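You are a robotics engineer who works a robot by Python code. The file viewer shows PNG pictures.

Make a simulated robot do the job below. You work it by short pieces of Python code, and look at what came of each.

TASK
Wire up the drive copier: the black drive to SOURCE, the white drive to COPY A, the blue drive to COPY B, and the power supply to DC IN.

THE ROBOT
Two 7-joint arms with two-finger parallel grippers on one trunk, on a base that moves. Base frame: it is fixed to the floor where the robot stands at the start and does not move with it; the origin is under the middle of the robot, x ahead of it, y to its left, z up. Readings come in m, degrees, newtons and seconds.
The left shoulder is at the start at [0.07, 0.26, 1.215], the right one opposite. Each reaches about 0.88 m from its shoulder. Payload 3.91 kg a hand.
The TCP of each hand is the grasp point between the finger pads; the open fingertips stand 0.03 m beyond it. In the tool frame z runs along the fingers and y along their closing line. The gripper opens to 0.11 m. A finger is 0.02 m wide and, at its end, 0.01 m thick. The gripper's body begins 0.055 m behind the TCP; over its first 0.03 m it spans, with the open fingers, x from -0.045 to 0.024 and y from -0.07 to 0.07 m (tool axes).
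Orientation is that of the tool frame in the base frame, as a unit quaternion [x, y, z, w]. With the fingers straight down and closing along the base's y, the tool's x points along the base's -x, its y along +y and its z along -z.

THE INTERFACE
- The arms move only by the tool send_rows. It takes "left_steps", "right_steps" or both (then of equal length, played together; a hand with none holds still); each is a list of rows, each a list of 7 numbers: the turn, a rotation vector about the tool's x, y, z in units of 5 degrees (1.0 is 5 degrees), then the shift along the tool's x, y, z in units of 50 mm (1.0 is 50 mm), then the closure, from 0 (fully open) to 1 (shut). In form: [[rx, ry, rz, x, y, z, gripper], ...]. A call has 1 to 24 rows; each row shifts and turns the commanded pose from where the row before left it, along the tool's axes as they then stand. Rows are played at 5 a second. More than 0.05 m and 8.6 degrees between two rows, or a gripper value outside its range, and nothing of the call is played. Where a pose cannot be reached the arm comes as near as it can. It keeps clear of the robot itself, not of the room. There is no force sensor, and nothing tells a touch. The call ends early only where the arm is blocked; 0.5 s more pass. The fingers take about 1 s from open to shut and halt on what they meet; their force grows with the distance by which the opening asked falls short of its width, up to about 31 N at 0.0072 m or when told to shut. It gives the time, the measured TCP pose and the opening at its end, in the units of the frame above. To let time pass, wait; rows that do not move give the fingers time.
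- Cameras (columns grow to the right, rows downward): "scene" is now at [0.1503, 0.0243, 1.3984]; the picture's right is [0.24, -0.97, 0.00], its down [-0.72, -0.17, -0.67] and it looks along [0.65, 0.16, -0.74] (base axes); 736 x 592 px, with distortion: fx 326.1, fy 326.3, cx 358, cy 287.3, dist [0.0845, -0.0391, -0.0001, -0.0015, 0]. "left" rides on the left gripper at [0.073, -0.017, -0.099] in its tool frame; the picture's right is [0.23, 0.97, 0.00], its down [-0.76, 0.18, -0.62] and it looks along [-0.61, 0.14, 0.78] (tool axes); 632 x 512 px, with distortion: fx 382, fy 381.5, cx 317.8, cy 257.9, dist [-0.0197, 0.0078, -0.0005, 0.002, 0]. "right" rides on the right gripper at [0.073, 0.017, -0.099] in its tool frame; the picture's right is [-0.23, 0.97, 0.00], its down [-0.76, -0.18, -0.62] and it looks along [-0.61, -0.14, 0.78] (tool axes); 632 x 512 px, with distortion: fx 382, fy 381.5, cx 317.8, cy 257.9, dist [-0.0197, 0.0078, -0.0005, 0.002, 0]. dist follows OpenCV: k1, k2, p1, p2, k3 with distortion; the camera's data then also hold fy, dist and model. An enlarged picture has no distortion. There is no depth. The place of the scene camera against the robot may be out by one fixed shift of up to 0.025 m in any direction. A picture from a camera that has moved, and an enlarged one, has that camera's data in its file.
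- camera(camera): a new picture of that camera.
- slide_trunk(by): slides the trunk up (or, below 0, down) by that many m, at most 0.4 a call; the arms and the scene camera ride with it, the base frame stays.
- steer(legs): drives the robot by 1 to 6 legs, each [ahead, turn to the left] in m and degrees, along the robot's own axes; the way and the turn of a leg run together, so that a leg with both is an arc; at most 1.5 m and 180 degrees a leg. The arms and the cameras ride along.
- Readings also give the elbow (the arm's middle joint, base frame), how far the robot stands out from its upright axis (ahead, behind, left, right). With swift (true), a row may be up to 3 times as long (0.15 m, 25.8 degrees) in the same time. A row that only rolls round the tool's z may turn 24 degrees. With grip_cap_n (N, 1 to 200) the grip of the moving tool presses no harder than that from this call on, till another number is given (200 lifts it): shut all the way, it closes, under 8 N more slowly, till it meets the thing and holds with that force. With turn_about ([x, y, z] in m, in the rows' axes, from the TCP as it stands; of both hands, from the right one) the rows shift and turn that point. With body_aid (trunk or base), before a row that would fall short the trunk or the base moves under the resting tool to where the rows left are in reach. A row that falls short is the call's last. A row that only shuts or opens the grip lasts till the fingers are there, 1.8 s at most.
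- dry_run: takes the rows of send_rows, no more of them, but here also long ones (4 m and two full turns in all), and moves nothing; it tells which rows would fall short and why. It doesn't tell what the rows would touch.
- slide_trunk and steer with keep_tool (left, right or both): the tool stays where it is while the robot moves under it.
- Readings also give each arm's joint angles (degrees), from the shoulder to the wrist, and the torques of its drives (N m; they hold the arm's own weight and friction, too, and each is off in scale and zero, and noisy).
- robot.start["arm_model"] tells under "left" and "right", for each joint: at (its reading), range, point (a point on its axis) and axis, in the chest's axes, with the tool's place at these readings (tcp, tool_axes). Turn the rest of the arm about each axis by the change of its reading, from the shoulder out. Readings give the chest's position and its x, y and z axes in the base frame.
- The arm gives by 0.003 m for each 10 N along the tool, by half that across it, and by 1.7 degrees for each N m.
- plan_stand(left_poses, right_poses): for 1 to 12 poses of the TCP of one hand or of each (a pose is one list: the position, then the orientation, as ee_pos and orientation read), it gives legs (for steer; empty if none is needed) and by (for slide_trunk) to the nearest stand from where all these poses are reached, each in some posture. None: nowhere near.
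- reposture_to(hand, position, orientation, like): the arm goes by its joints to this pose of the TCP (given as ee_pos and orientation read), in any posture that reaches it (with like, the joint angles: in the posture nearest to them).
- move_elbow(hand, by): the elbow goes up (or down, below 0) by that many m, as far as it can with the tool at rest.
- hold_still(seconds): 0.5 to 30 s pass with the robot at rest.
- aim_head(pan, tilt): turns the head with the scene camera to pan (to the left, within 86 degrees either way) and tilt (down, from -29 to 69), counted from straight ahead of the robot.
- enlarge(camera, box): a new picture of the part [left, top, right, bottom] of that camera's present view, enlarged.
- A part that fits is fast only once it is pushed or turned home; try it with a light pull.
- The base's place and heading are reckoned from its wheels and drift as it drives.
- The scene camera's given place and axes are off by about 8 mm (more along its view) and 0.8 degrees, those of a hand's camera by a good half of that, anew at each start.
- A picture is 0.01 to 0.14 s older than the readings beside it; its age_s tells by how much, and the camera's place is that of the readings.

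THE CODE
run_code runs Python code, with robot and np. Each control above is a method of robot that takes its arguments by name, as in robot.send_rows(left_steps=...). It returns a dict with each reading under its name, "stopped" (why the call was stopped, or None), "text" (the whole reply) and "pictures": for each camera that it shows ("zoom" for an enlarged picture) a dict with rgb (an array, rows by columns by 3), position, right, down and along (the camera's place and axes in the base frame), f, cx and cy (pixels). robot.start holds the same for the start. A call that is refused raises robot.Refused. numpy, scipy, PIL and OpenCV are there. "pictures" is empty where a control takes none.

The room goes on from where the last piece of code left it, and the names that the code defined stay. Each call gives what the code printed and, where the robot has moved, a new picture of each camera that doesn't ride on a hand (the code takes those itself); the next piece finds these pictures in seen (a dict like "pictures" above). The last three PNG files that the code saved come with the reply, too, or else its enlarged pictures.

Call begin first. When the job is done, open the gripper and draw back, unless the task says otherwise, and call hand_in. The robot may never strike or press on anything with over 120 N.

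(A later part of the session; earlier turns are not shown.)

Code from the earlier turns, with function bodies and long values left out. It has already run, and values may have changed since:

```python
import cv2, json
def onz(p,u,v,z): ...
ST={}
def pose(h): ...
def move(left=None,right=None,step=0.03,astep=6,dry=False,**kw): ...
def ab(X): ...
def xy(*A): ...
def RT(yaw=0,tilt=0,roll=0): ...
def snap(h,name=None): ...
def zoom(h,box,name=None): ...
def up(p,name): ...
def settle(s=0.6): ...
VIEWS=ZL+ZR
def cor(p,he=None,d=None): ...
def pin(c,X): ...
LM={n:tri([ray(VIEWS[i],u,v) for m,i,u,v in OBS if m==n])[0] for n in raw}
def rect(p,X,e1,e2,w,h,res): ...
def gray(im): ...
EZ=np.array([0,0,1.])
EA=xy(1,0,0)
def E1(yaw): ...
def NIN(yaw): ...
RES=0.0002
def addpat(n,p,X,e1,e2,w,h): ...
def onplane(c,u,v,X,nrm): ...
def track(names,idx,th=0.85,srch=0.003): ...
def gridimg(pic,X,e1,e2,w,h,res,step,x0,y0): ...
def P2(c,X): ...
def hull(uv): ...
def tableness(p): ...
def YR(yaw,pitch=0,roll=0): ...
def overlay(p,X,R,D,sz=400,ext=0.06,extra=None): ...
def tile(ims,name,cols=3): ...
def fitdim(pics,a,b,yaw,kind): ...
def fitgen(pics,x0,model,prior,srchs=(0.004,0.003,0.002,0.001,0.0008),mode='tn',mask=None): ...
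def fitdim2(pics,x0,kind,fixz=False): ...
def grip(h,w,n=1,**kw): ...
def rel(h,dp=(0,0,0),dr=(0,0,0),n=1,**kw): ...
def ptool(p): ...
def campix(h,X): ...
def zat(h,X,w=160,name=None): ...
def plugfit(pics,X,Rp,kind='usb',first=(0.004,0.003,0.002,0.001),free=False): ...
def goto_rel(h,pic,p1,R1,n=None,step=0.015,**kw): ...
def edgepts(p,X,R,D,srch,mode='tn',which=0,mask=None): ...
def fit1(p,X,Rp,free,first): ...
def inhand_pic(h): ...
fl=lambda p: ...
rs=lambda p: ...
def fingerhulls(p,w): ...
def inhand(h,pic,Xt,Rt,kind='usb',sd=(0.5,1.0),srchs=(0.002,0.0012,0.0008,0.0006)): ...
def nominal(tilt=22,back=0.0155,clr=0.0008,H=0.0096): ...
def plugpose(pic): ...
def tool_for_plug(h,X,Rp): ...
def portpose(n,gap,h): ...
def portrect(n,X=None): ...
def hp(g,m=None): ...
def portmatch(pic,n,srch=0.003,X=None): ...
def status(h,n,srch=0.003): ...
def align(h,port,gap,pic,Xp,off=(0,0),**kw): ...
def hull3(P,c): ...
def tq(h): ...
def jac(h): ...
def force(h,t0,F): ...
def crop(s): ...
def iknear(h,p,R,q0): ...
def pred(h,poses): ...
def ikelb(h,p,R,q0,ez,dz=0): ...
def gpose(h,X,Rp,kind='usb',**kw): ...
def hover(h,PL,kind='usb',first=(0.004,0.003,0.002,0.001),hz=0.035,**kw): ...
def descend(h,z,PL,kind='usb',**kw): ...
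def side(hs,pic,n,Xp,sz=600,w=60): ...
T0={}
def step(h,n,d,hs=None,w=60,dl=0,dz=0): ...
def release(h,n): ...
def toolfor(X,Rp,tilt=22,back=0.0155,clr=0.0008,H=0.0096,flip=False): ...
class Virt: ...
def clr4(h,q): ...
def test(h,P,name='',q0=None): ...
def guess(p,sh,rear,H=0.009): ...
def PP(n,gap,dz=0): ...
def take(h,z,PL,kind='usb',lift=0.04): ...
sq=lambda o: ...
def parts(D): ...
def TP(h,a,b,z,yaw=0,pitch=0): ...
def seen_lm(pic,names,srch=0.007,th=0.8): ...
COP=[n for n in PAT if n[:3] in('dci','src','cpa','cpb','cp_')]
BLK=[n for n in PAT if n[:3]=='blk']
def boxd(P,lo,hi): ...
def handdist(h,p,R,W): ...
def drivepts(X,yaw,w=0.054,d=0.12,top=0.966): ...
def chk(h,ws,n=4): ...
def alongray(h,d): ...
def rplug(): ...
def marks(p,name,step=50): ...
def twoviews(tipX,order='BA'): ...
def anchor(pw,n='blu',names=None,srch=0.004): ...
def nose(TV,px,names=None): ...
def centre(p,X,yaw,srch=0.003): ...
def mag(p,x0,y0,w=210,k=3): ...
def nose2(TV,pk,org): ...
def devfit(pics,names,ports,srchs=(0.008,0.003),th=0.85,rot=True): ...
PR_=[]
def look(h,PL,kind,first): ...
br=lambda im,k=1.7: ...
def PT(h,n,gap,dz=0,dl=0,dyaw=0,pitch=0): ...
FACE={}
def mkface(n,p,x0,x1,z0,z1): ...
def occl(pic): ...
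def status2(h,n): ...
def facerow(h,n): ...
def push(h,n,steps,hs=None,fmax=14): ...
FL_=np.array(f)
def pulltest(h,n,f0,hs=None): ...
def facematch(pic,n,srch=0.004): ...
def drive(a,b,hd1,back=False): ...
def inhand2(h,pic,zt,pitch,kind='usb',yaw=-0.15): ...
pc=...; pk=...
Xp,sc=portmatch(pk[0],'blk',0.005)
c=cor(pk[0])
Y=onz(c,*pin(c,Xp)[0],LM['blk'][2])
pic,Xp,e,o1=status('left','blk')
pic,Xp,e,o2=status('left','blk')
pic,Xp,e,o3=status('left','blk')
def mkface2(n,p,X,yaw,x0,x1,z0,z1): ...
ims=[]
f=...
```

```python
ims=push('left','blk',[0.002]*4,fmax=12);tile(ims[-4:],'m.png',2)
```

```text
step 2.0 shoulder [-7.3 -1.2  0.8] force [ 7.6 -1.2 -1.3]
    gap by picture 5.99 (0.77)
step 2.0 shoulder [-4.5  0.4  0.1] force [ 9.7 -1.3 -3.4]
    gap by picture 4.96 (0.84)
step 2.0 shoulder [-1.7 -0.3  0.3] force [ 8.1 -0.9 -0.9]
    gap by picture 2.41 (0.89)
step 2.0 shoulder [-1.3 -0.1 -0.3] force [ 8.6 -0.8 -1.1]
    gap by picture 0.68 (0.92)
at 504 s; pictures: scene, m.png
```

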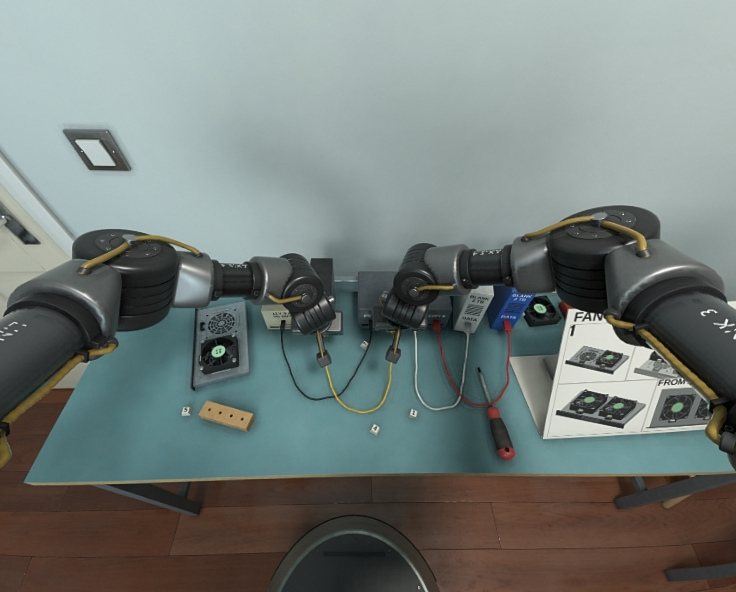

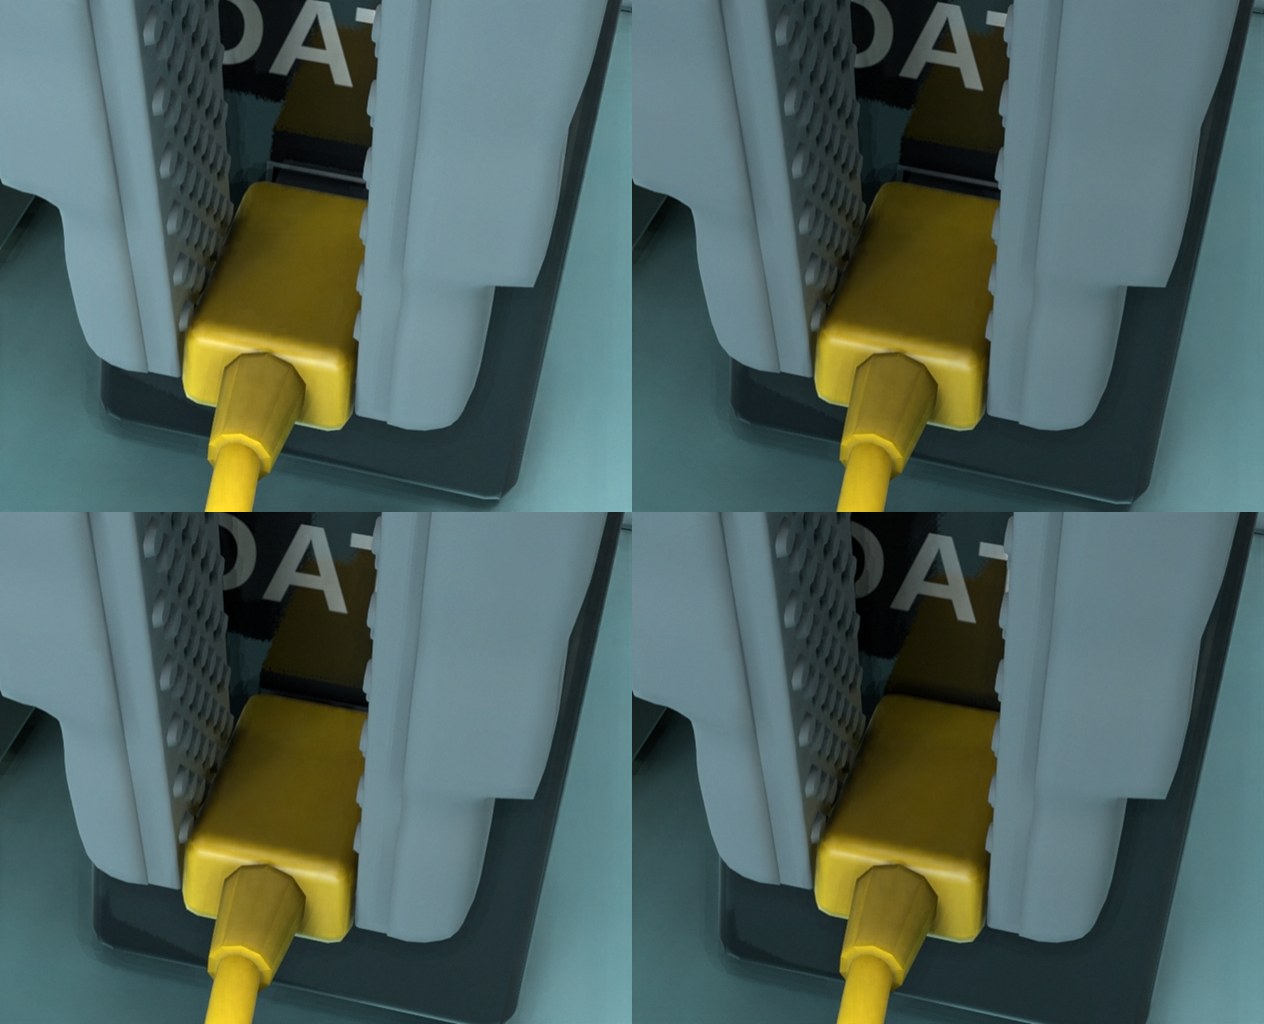

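```python
ims=push('left','blk',[0.0015]*3,fmax=12.5)
k=pulltest('left','blk',FL_[0]);release('left','blk');grip('left',0.09)
w=[(xy(0.69,-0.08,0.96),RT(-25,22)),(xy(0.685,-0.04,0.95),RT(-62,26))];chk('left',w);move(left=w);settle()
s=zat('left',LM['blk']-0.012*EA,100)
tile([ims[-1],br(k,1.4),br(crop(s),1.4),crop(snap('left'))],'m.png',2)
```

```text
step 1.5 shoulder [-0.1 -0.9  0.9] force [10.8 -0.7 -1.3]
    gap by picture 0.33 (0.92)
step 1.5 shoulder [ 1.  -1.4 -0.2] force [10.8 -0.6 -1.8]
    gap by picture 0.11 (0.92)
step 1.5 shoulder [ 3.2 -1.3 -0.8] force [10.  -0.4 -0.3]
    gap by picture -0.31 (0.89)
step -3.1 shoulder [ 3.8 -0.2  0.1] force [ 4.7 -0.4  0.3]
step -1.5 shoulder [ 2.7 -0.9 -0. ] force [2.8 0.9 0.2]
step -1.5 shoulder [ 3.6 -0.7 -0. ] force [-3.7 -0.  -0.7]
   gap under pull (-0.286981174828389, np.float32(0.8792318))
step 6.0 shoulder [ 3.  -0.7 -0.2] force [ 7.6 -1.2 -2.5]
step -3.0 shoulder [ 3.  -1.  -0.1] force [ 3.2 -0.5 -1.5]
   gap after (-0.22624986142276446, np.float32(0.88920105))
left width 0.0351
left width 0.0908
left [ 0.69 -0.08  0.96] card ('body', 428) drives ('fing', 37)
left [ 0.685 -0.04   0.95 ] card ('body', 467) drives ('fing', 52)
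left at [0.6728 0.1431 0.951 ] err mm [ 1.7724 -0.2421  1.    ] deg 0.23 w 0.0908
at 522 s; pictures: scene, m.png
```

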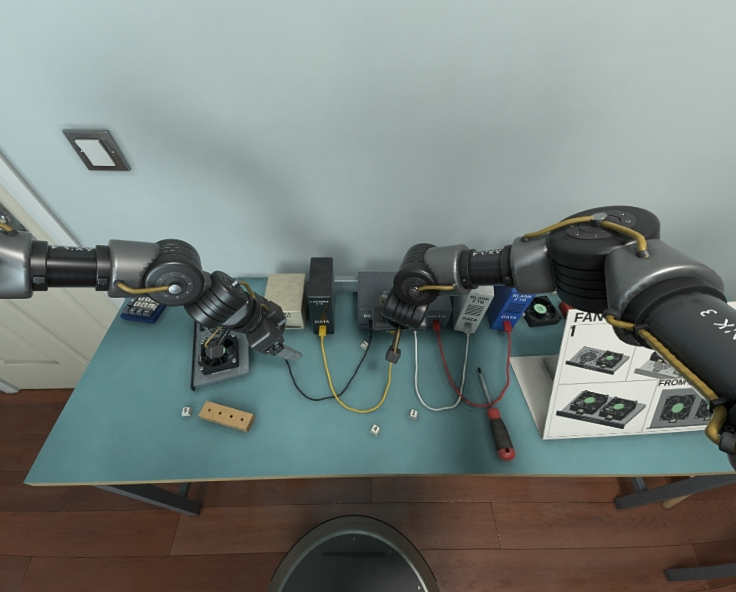

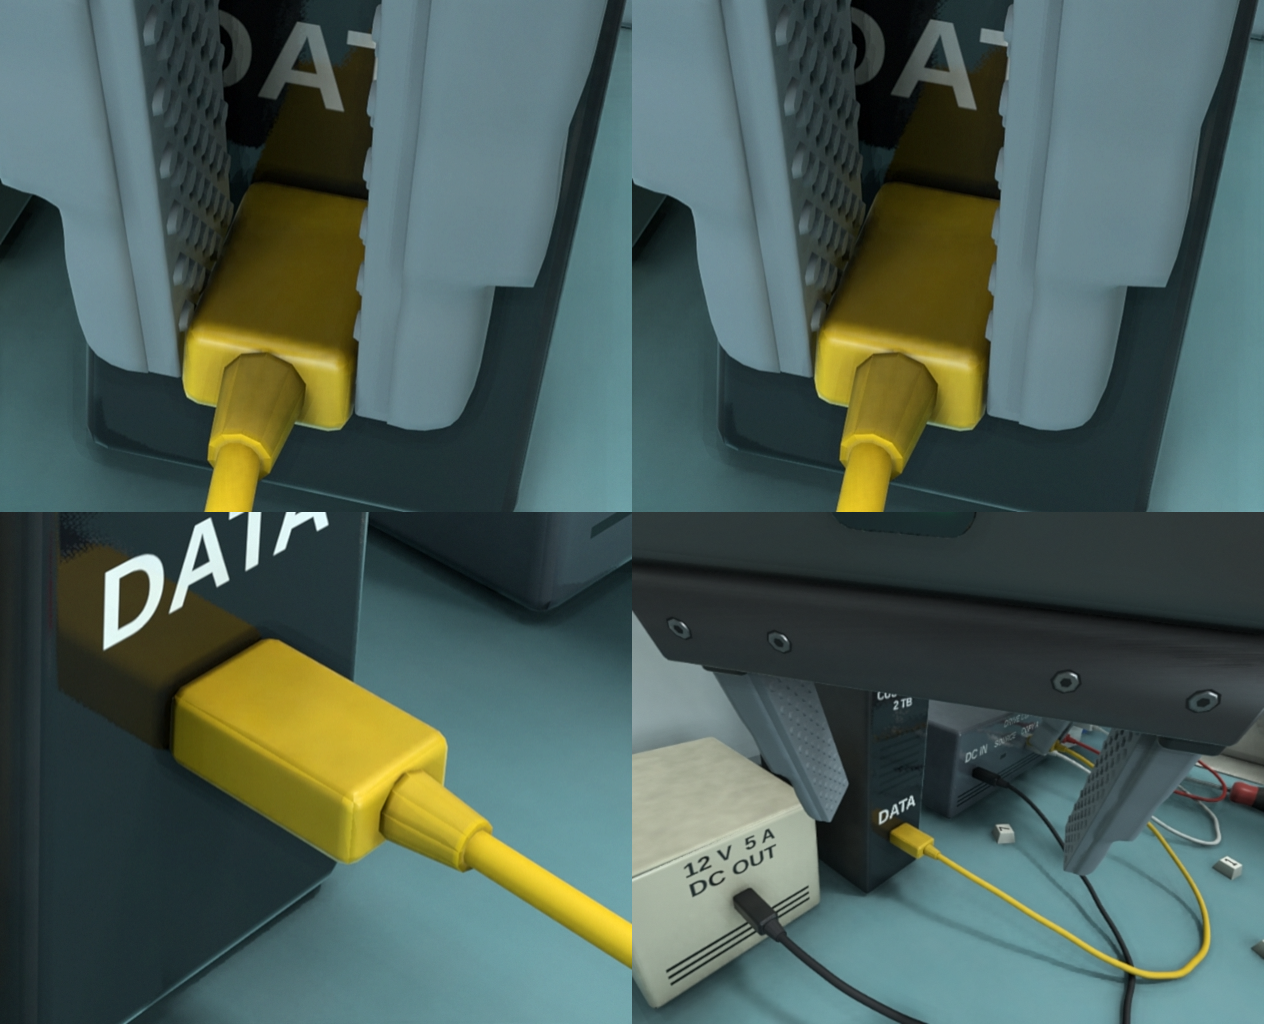

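```python
move(left=(xy(0.685,-0.10,0.95),RT(-62,32)))
move(right=PT('right','src',0.014),step=0.008);settle()
pic,Xp,e,o1=status('right','src');align('right','src',0.005,pic,Xp);settle()
pic,Xp,e,o2=status('right','src');o3,s=side('left',pic,'src',Xp,w=50)
tile([br(o1),br(o2),br(o3),br(cv2.resize(crop(s),(740,600))[:,70:670])],'m.png',2)
```

```text
left at [0.6886 0.0845 0.9503] err mm [ 1.639  -0.9964  0.3   ] deg 0.26 w 0.0908
right at [ 0.7998 -0.0788  0.8714] err mm [-0.2187  0.0848 -0.2472] deg 0.17 w 0.016
src score 0.88 port seen off [0.     0.0393 0.7291] tip-port mm [-13.5428   1.0038  -0.9066] ang [-0.1675 -0.2375  0.2066]
src score 0.79 port seen off [-0.     -0.5972 -0.2508] tip-port mm [-5.2666 -0.2027  0.0101] ang [ 0.3203 -0.1825 -0.38  ]
side shift mm 0.15632790971721514 1.954098871465189
at 526 s; pictures: scene, m.png
```

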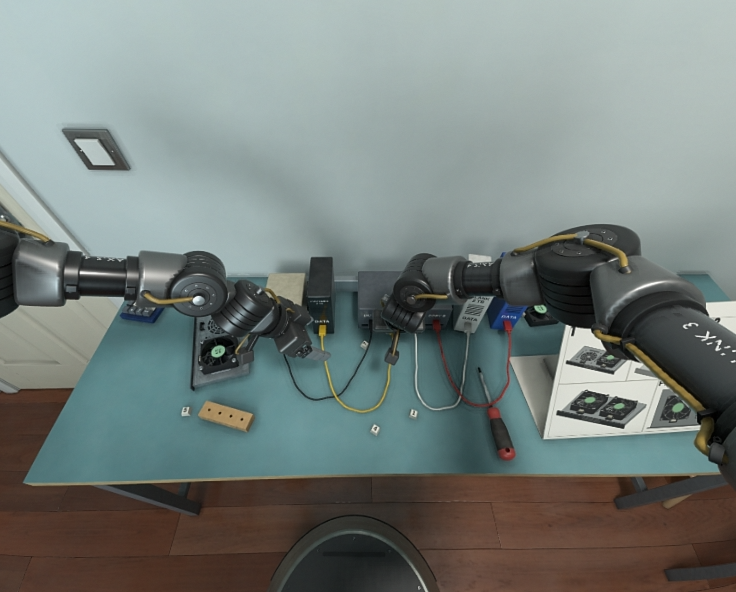

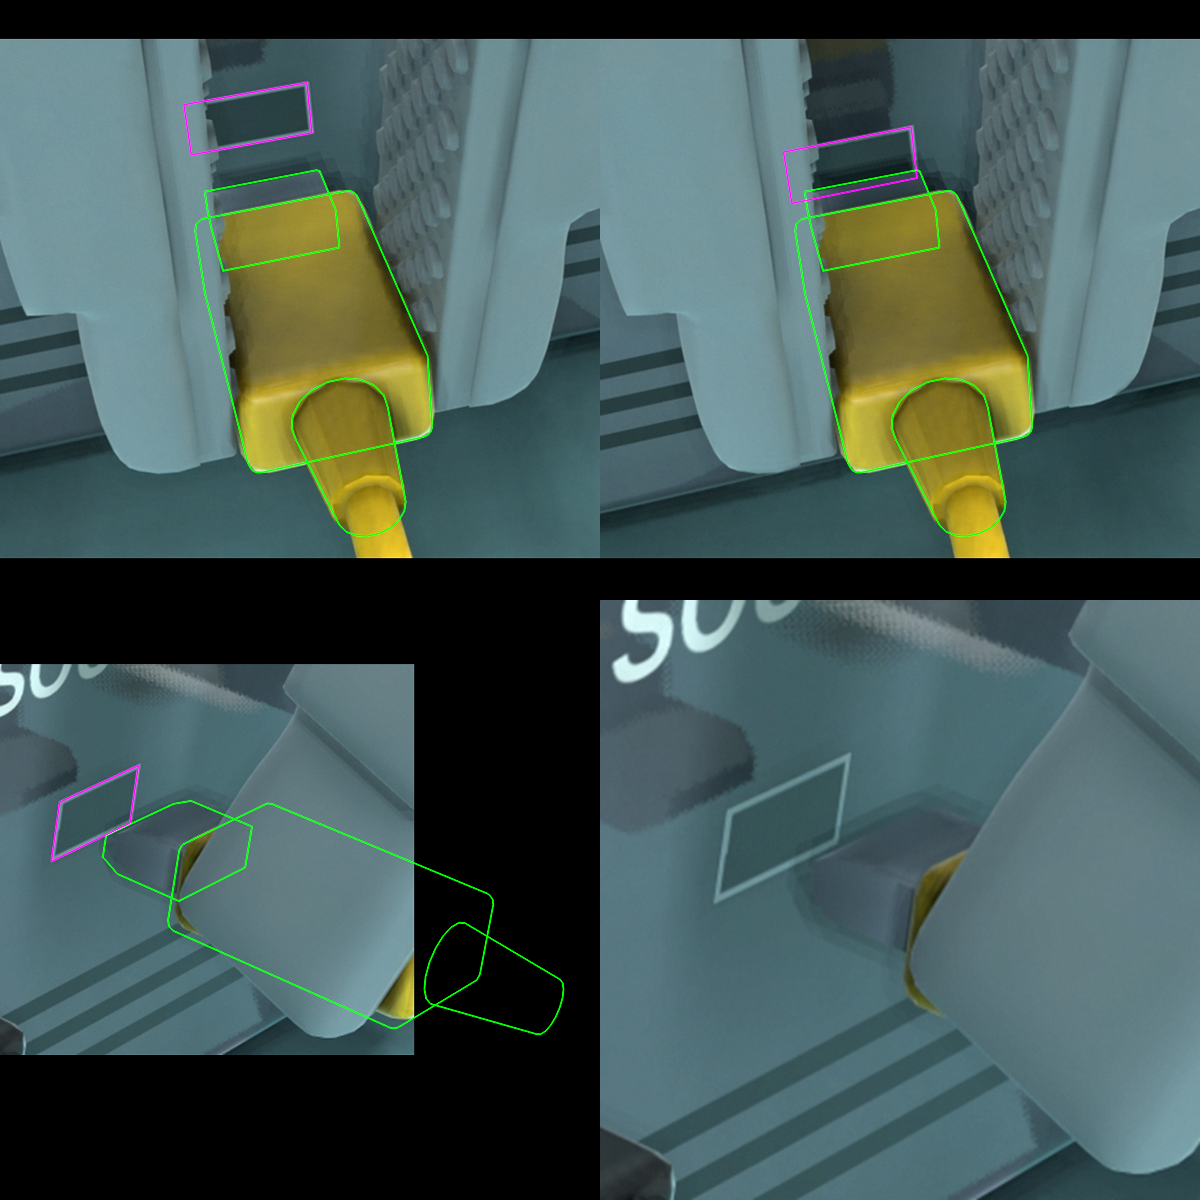

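```python
T0['right']=tq('right');ims=[]
for d,dl,dz in ((0.004,0.0001,-0.0003),(0.003,0,0),(0.003,0,0),(0.002,0,0)):
    g,f,im,own=step('right','src',d,'left',50,dl=dl,dz=dz);ims.append(br(im,1.4))
    if f[0]>6 or abs(f[1])>3.5 or abs(f[2])>3.5: break
tile(ims,'m.png',2);FL_[:]=f
```

```text
step 4.0 shoulder [-12.1   1.1   0.1] force [ 0.3  0.2 -0.3]
step 3.0 shoulder [-9.9 -0.9  0. ] force [0.6 0.2 1.2]
step 3.0 shoulder [-6.1 -0.9  0.1] force [ 4.5  0.9 -0.5]
step 2.0 shoulder [-8.2 -0.5 -0.6] force [ 6.6  1.2 -1. ]
at 531 s; pictures: scene, m.png
```

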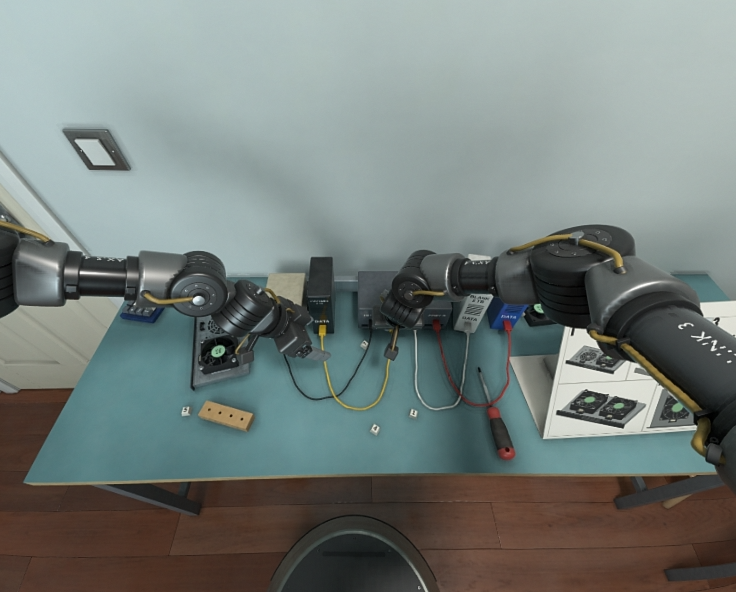

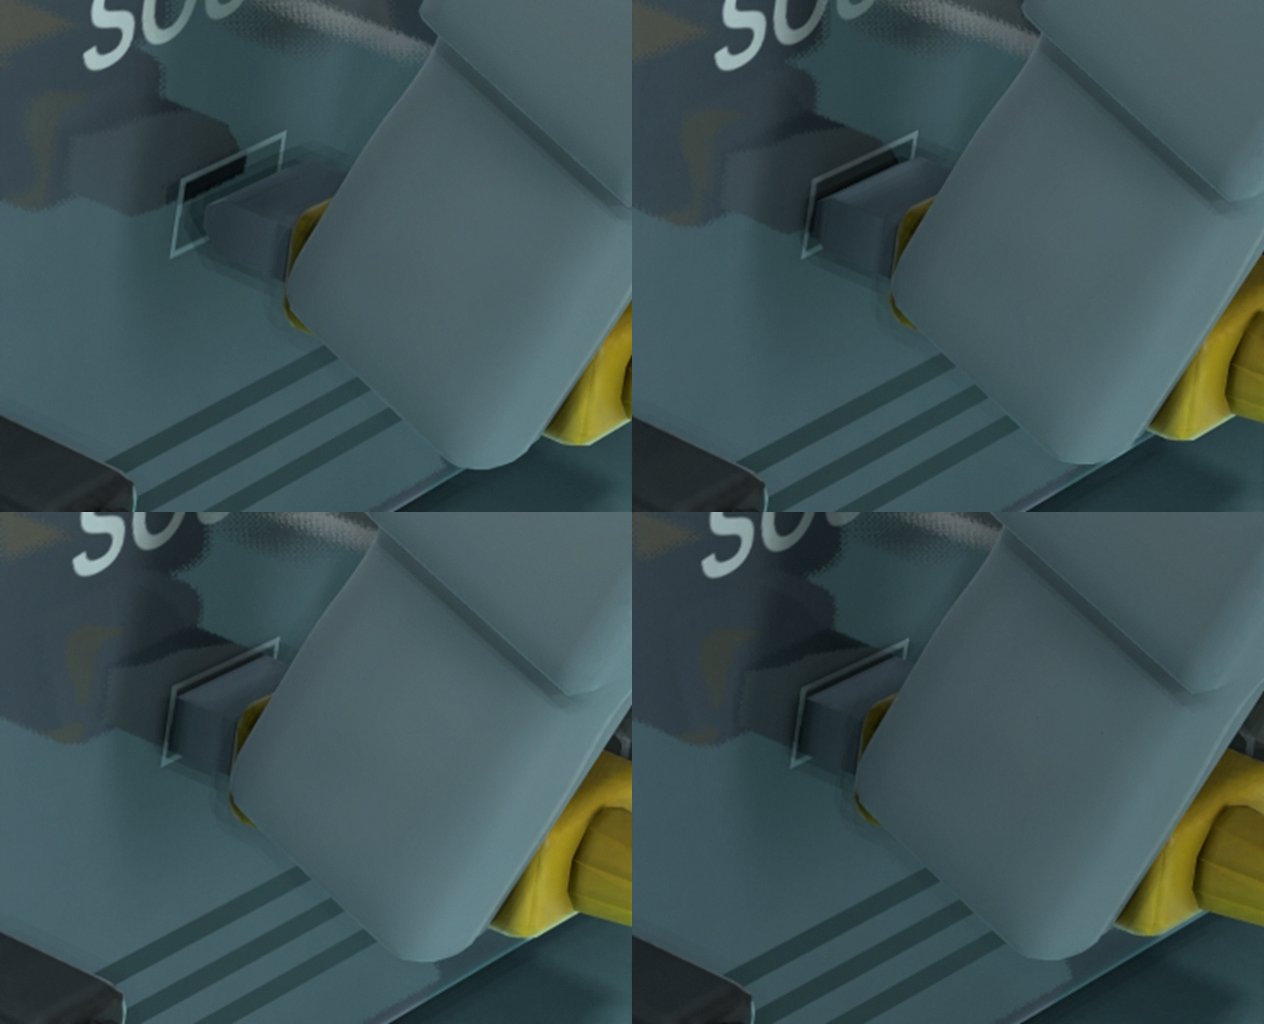

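```python
ims=push('right','src',[0.002,0.002,0.002,0.002,0.002,0.0015,0.0015,0.0015],'left',fmax=14);tile(ims[-4:],'m.png',2)
```

```text
step 2.0 shoulder [-5.3 -0.5 -2.3] force [ 8.6  1.2 -1.1]
    gap by picture 5.25 (0.88)
step 2.0 shoulder [-5.1 -0.5 -0.9] force [10.4  1.4 -0.8]
    gap by picture 4.68 (0.91)
step 2.0 shoulder [-1.4 -1.1  0.5] force [ 8.6  1.3 -0.1]
    gap by picture 1.66 (0.94)
step 2.0 shoulder [-1.7 -1.  -2.1] force [ 9.4  1.6 -0.7]
    gap by picture 0.75 (0.95)
step 2.0 shoulder [-0.6 -0.4 -0.6] force [12.8  2.3 -1.7]
    gap by picture 0.45 (0.95)
step 1.5 shoulder [-0.2 -0.8 -0.2] force [16.6  2.4 -1.9]
    gap by picture 0.26 (0.95)
at 538 s; pictures: scene, m.png
```

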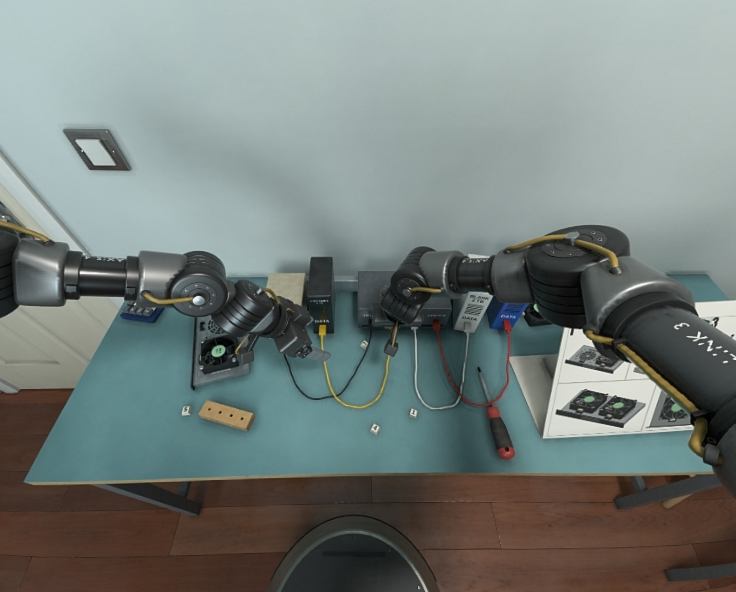

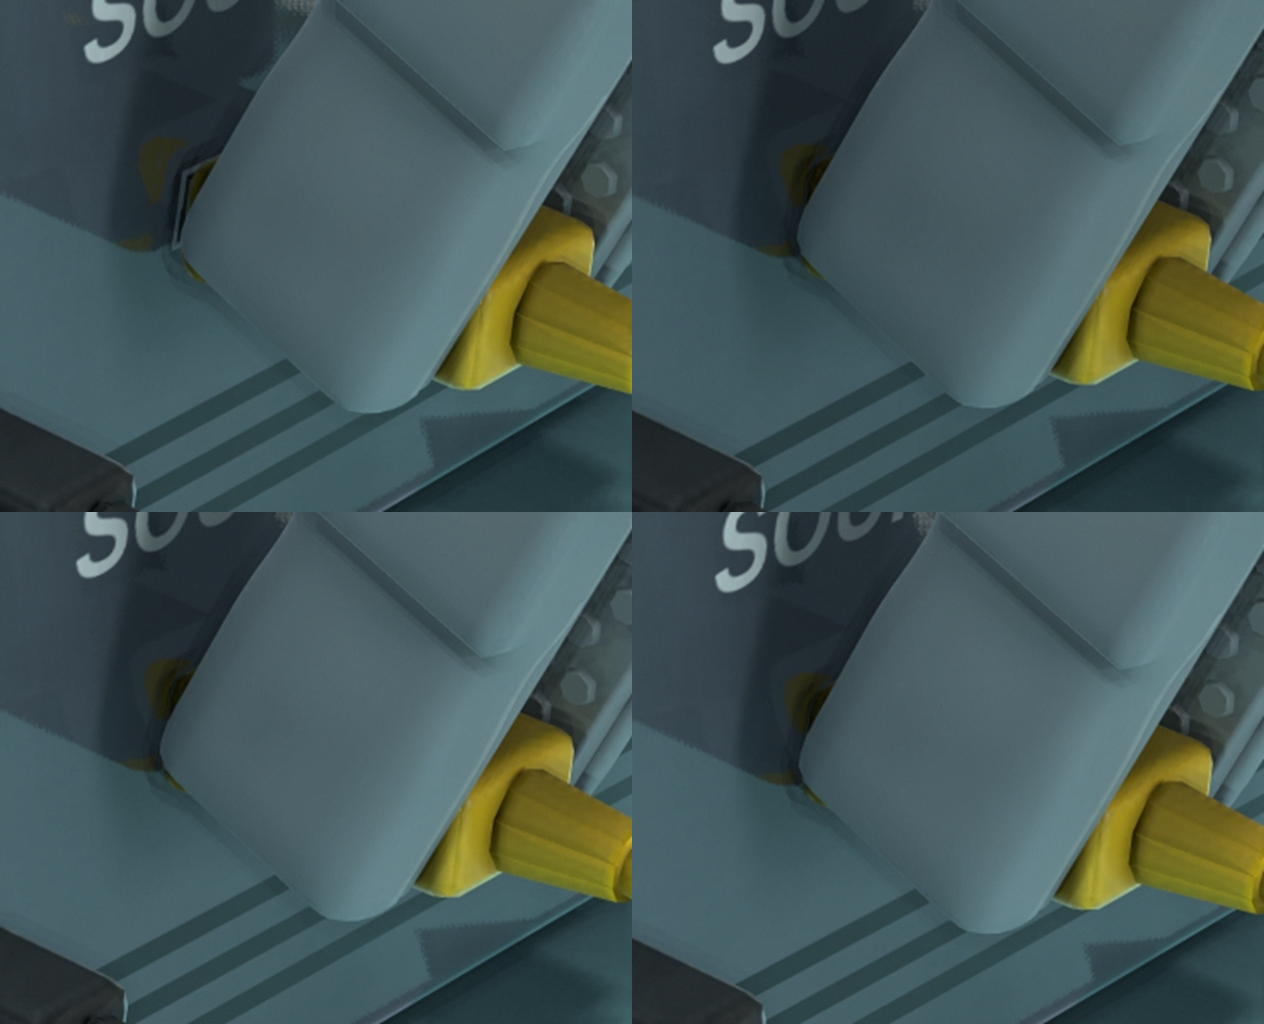

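```python
k=pulltest('right','src',FL_[0]);release('right','src')
move(right=[(xy(0.72,-0.33,1.0),RT(8,8)),(xy(0.72,-0.42,1.16),RT(10,0))]);grip('right',0.11)
w=[(xy(0.69,-0.16,1.0),RT(-62,25)),(xy(0.765,-0.235,1.0),RT(-82,8))];chk('left',w)
move(left=w);settle()
ims=[br(crop(zat('left',LM[n]-0.008*EA,70)),1.4) for n in ('dci','src','cpa','cpb')];tile(ims,'m.png',2);up(snap('left'),'l.png')
```

```text
step -6.0 shoulder [-1.   0.2 -0.6] force [5.8 1.  0. ]
step -1.5 shoulder [-0.4 -0.5 -0.4] force [3.6 0.6 0.4]
step -1.5 shoulder [-1.3 -0.7 -0. ] force [-2.9  0.2  0.6]
step -1.0 shoulder [-1.3 -0.7 -0.1] force [-2.8  0.3 -0.2]
step -1.0 shoulder [-0.2 -1.2 -2.2] force [-4.4 -0.   0.3]
   gap under pull (0.4229697086607859, np.float32(0.94658655))
step 6.0 shoulder [-0.4  0.3  0.2] force [ 4.9  0.4 -1.7]
step -3.0 shoulder [-1.  -0.1  0.1] force [-1.2 -1.9 -1.5]
   gap after (0.5970670401543293, np.float32(0.9453447))
right width 0.035
right at [ 0.8038 -0.2104  1.1592] err mm [-1.8823  3.3197 -0.8   ] deg 0.44 w 0.035
right width 0.1098
left [ 0.69 -0.16  1.  ] card ('body', 396) drives ('fing', 48)
left [ 0.765 -0.235  1.   ] card ('motor', 316) drives ('fing', 49)
left at [ 0.8013 -0.024   0.9995] err mm [ 1.3613 -0.588  -0.5   ] deg 0.39 w 0.0908
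at 556 s; pictures: scene, m.png, l.png
```

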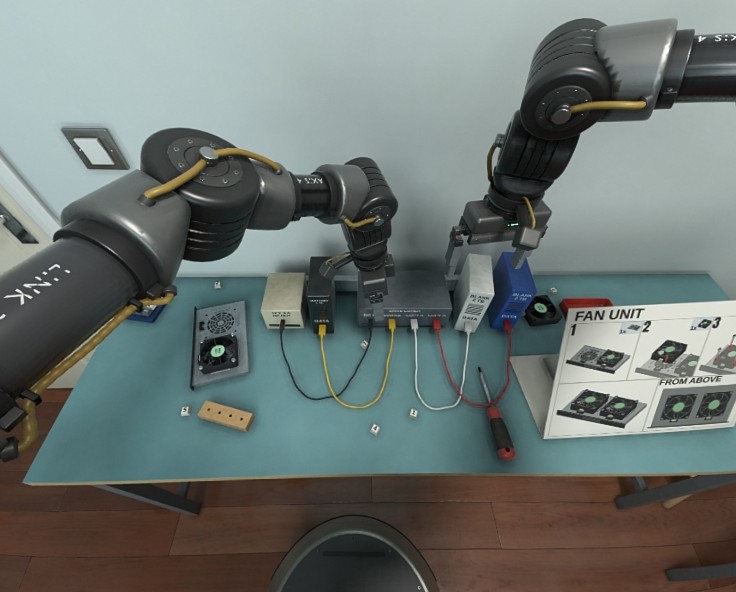

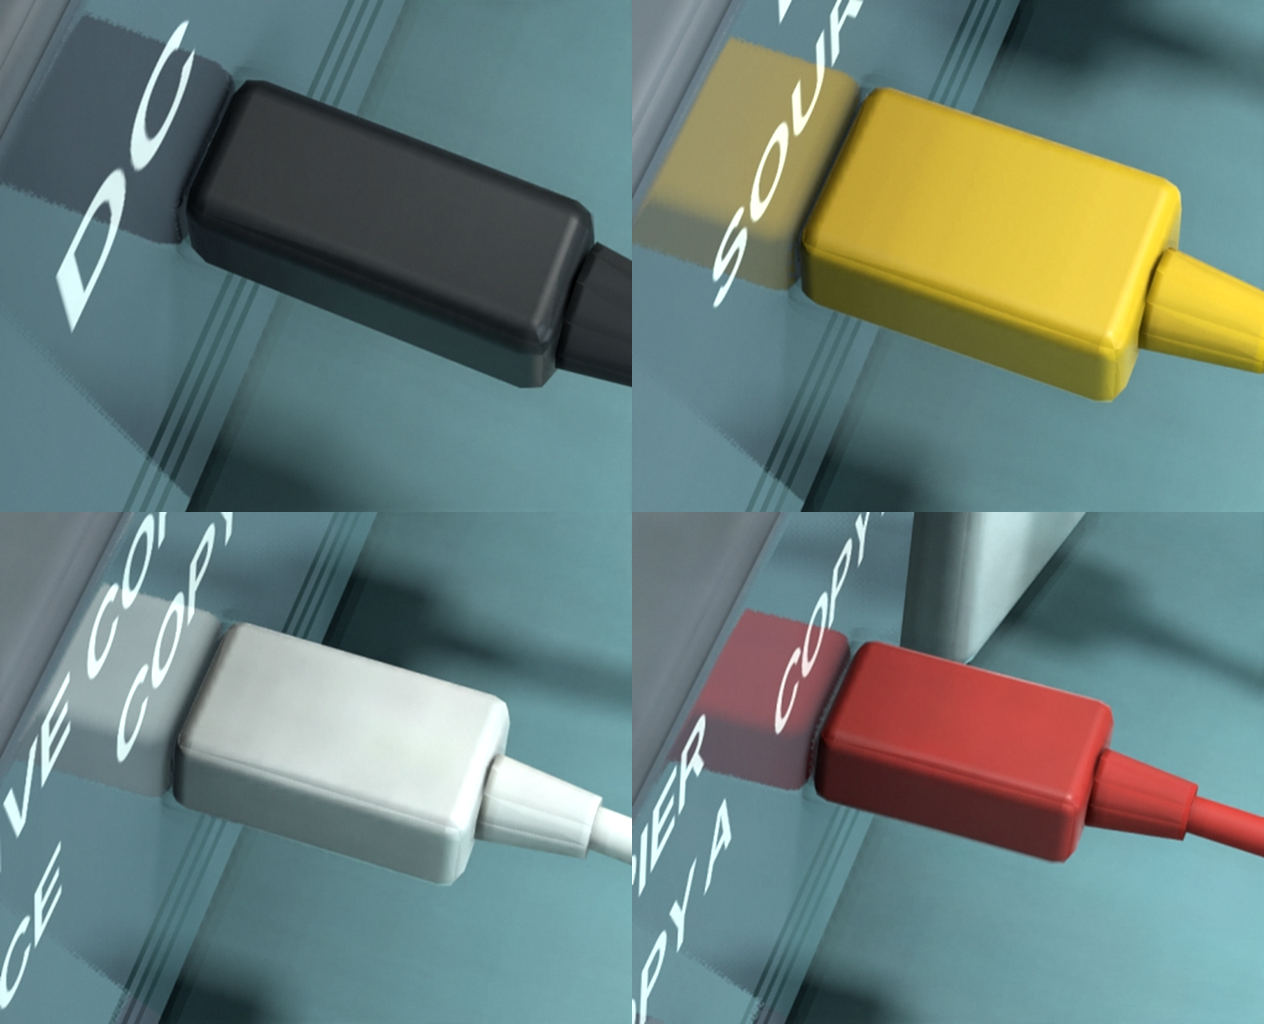

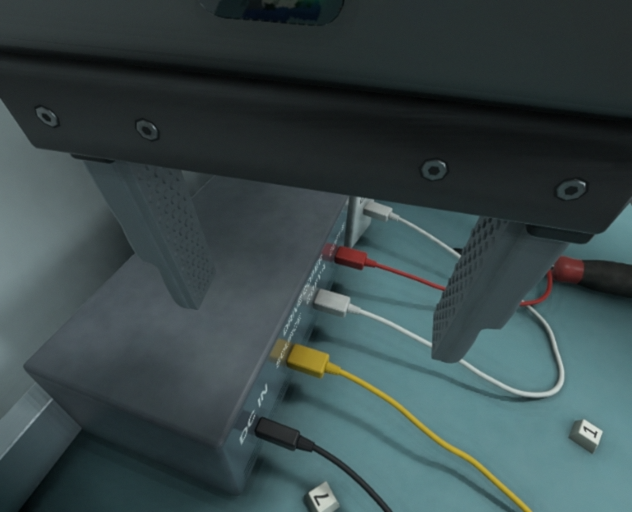

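```python
w=[(xy(0.765,-0.24,1.02),RT(-82,24))];chk('left',w);move(left=w);settle()
ims=[br(crop(zat('left',LM[n]-0.008*EA,55)),1.4) for n in ('wht','blu')]
w=[(xy(0.74,-0.15,1.04),RT(-82,15)),(xy(0.745,0.01,1.02),RT(-82,8))];chk('left',w);move(left=w);settle()
ims+=[br(crop(zat('left',LM[n]-0.008*EA,70)),1.2) for n in ('blk','dco')];tile(ims,'m.png',2)
```

```text
left [ 0.765 -0.24   1.02 ] card ('motor', 318) drives ('fing', 77)
left at [ 0.8013 -0.0281  1.0196] err mm [ 0.0335  0.1325 -0.4   ] deg 0.33 w 0.0908
left [ 0.74 -0.15  1.04] card ('motor', 348) drives ('fing', 43)
left [0.745 0.01  1.02 ] card ('motor', 443) drives ('fing', 36)
left at [0.7145 0.2065 1.0202] err mm [-1.0955 -0.9803  0.2   ] deg 0.46 w 0.0908
at 561 s; pictures: scene, m.png
```

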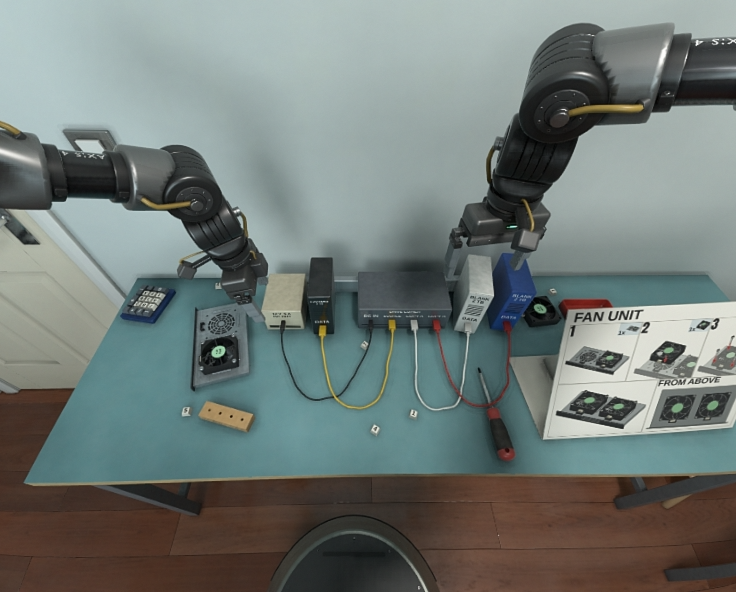

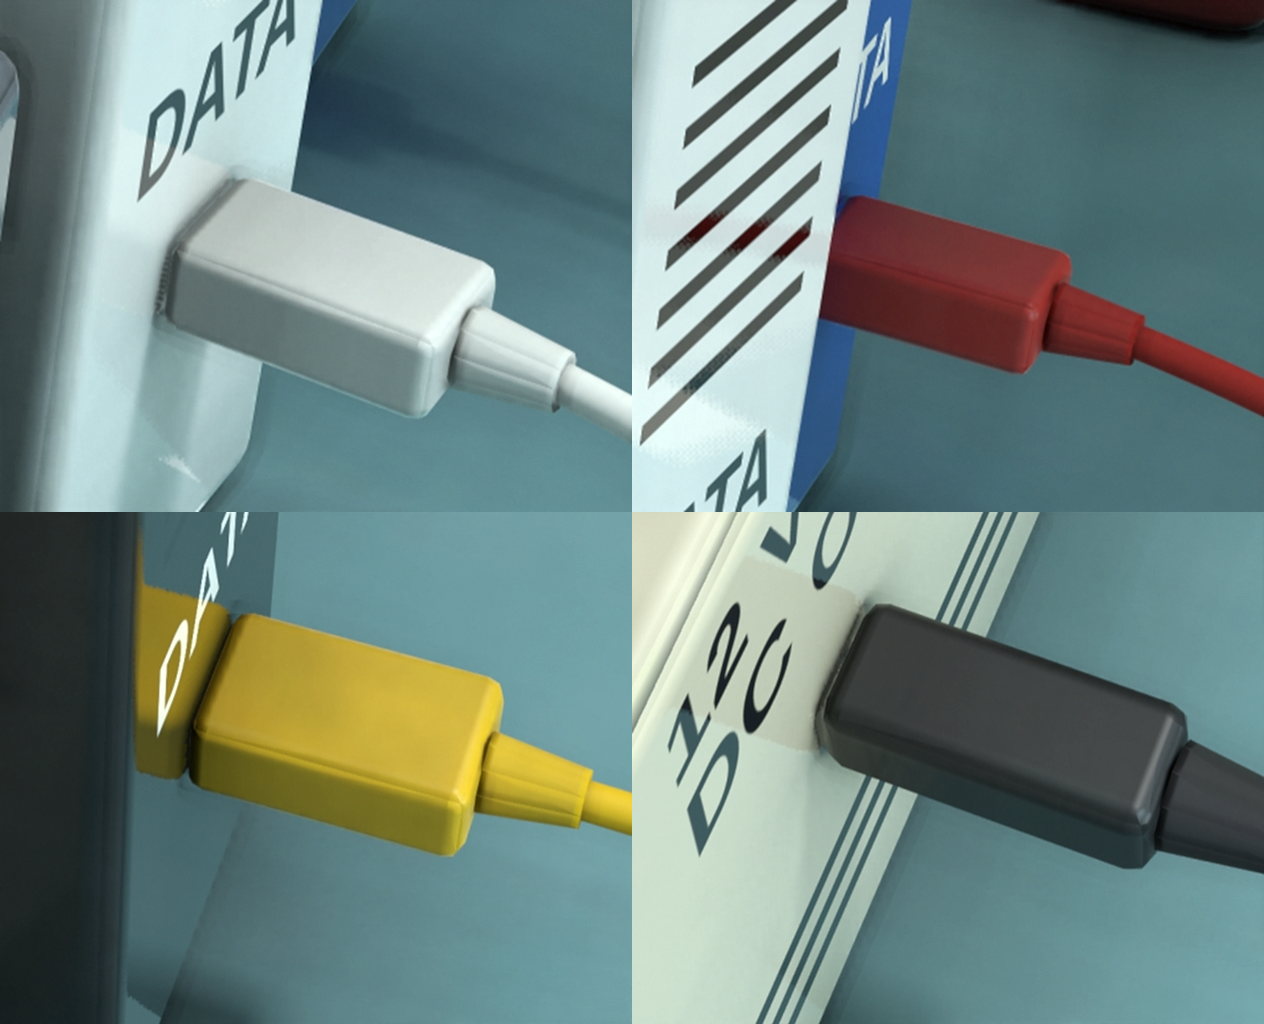

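```python
grip('left',0.11)
r=move(left=[(xy(0.70,0.03,1.10),RT(-50,0)),(xy(0.65,0.03,1.16),RT(-25,0))], right=[(xy(0.70,-0.42,1.18),RT(16,0)),(xy(0.67,-0.42,1.20),RT(22,0))])
settle(2)
print(ab(np.array(pose('left')[0])), ab(np.array(pose('right')[0])))
```

```text
left width 0.1101
left at [0.6204 0.2045 1.159 ] err mm [ 1.7047  2.9657 -1.    ] deg 0.04 w 0.1101
right at [ 0.7583 -0.2272  1.1987] err mm [ 0.8225 -0.2025 -1.3   ] deg 0.35 w 0.1098
[0.6522 0.0323 1.1592] [ 0.6705 -0.4205  1.1987]
at 567 s; pictures: scene
```

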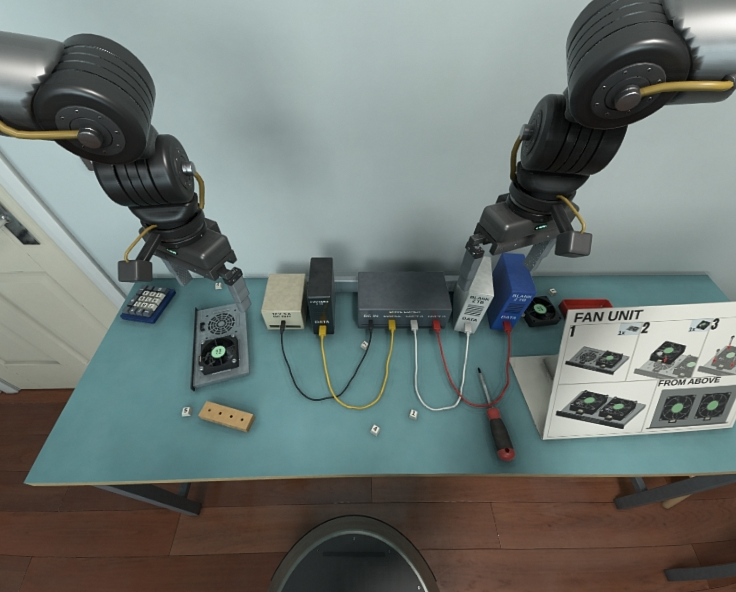

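```python
zoom('scene',[250,240,550,440],'m.png')
zoom('scene',[350,280,460,360],'m2.png')
```

```text
at 567 s; pictures: m.png, m2.png
```

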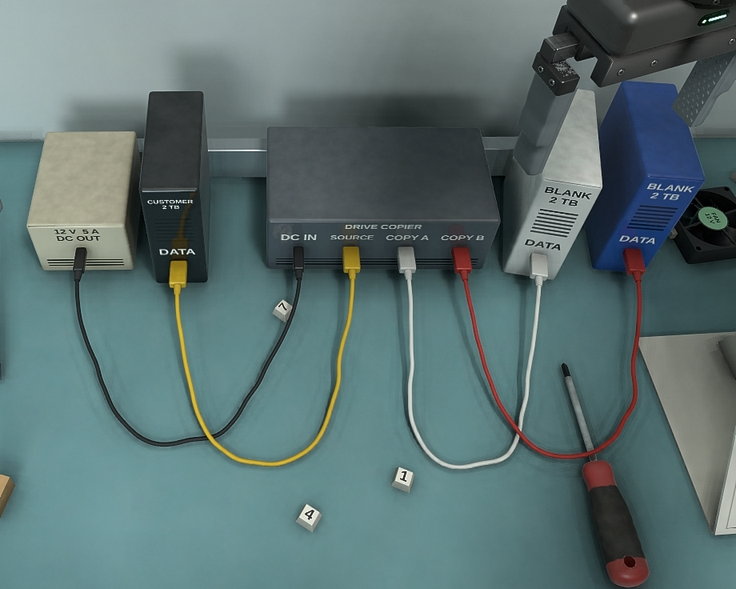

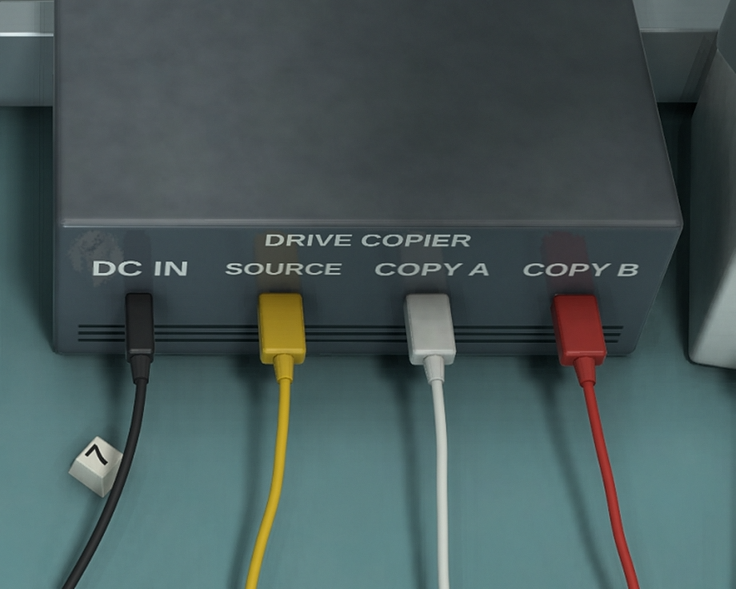

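Request:
hand_in()

```text
Handed in.
```

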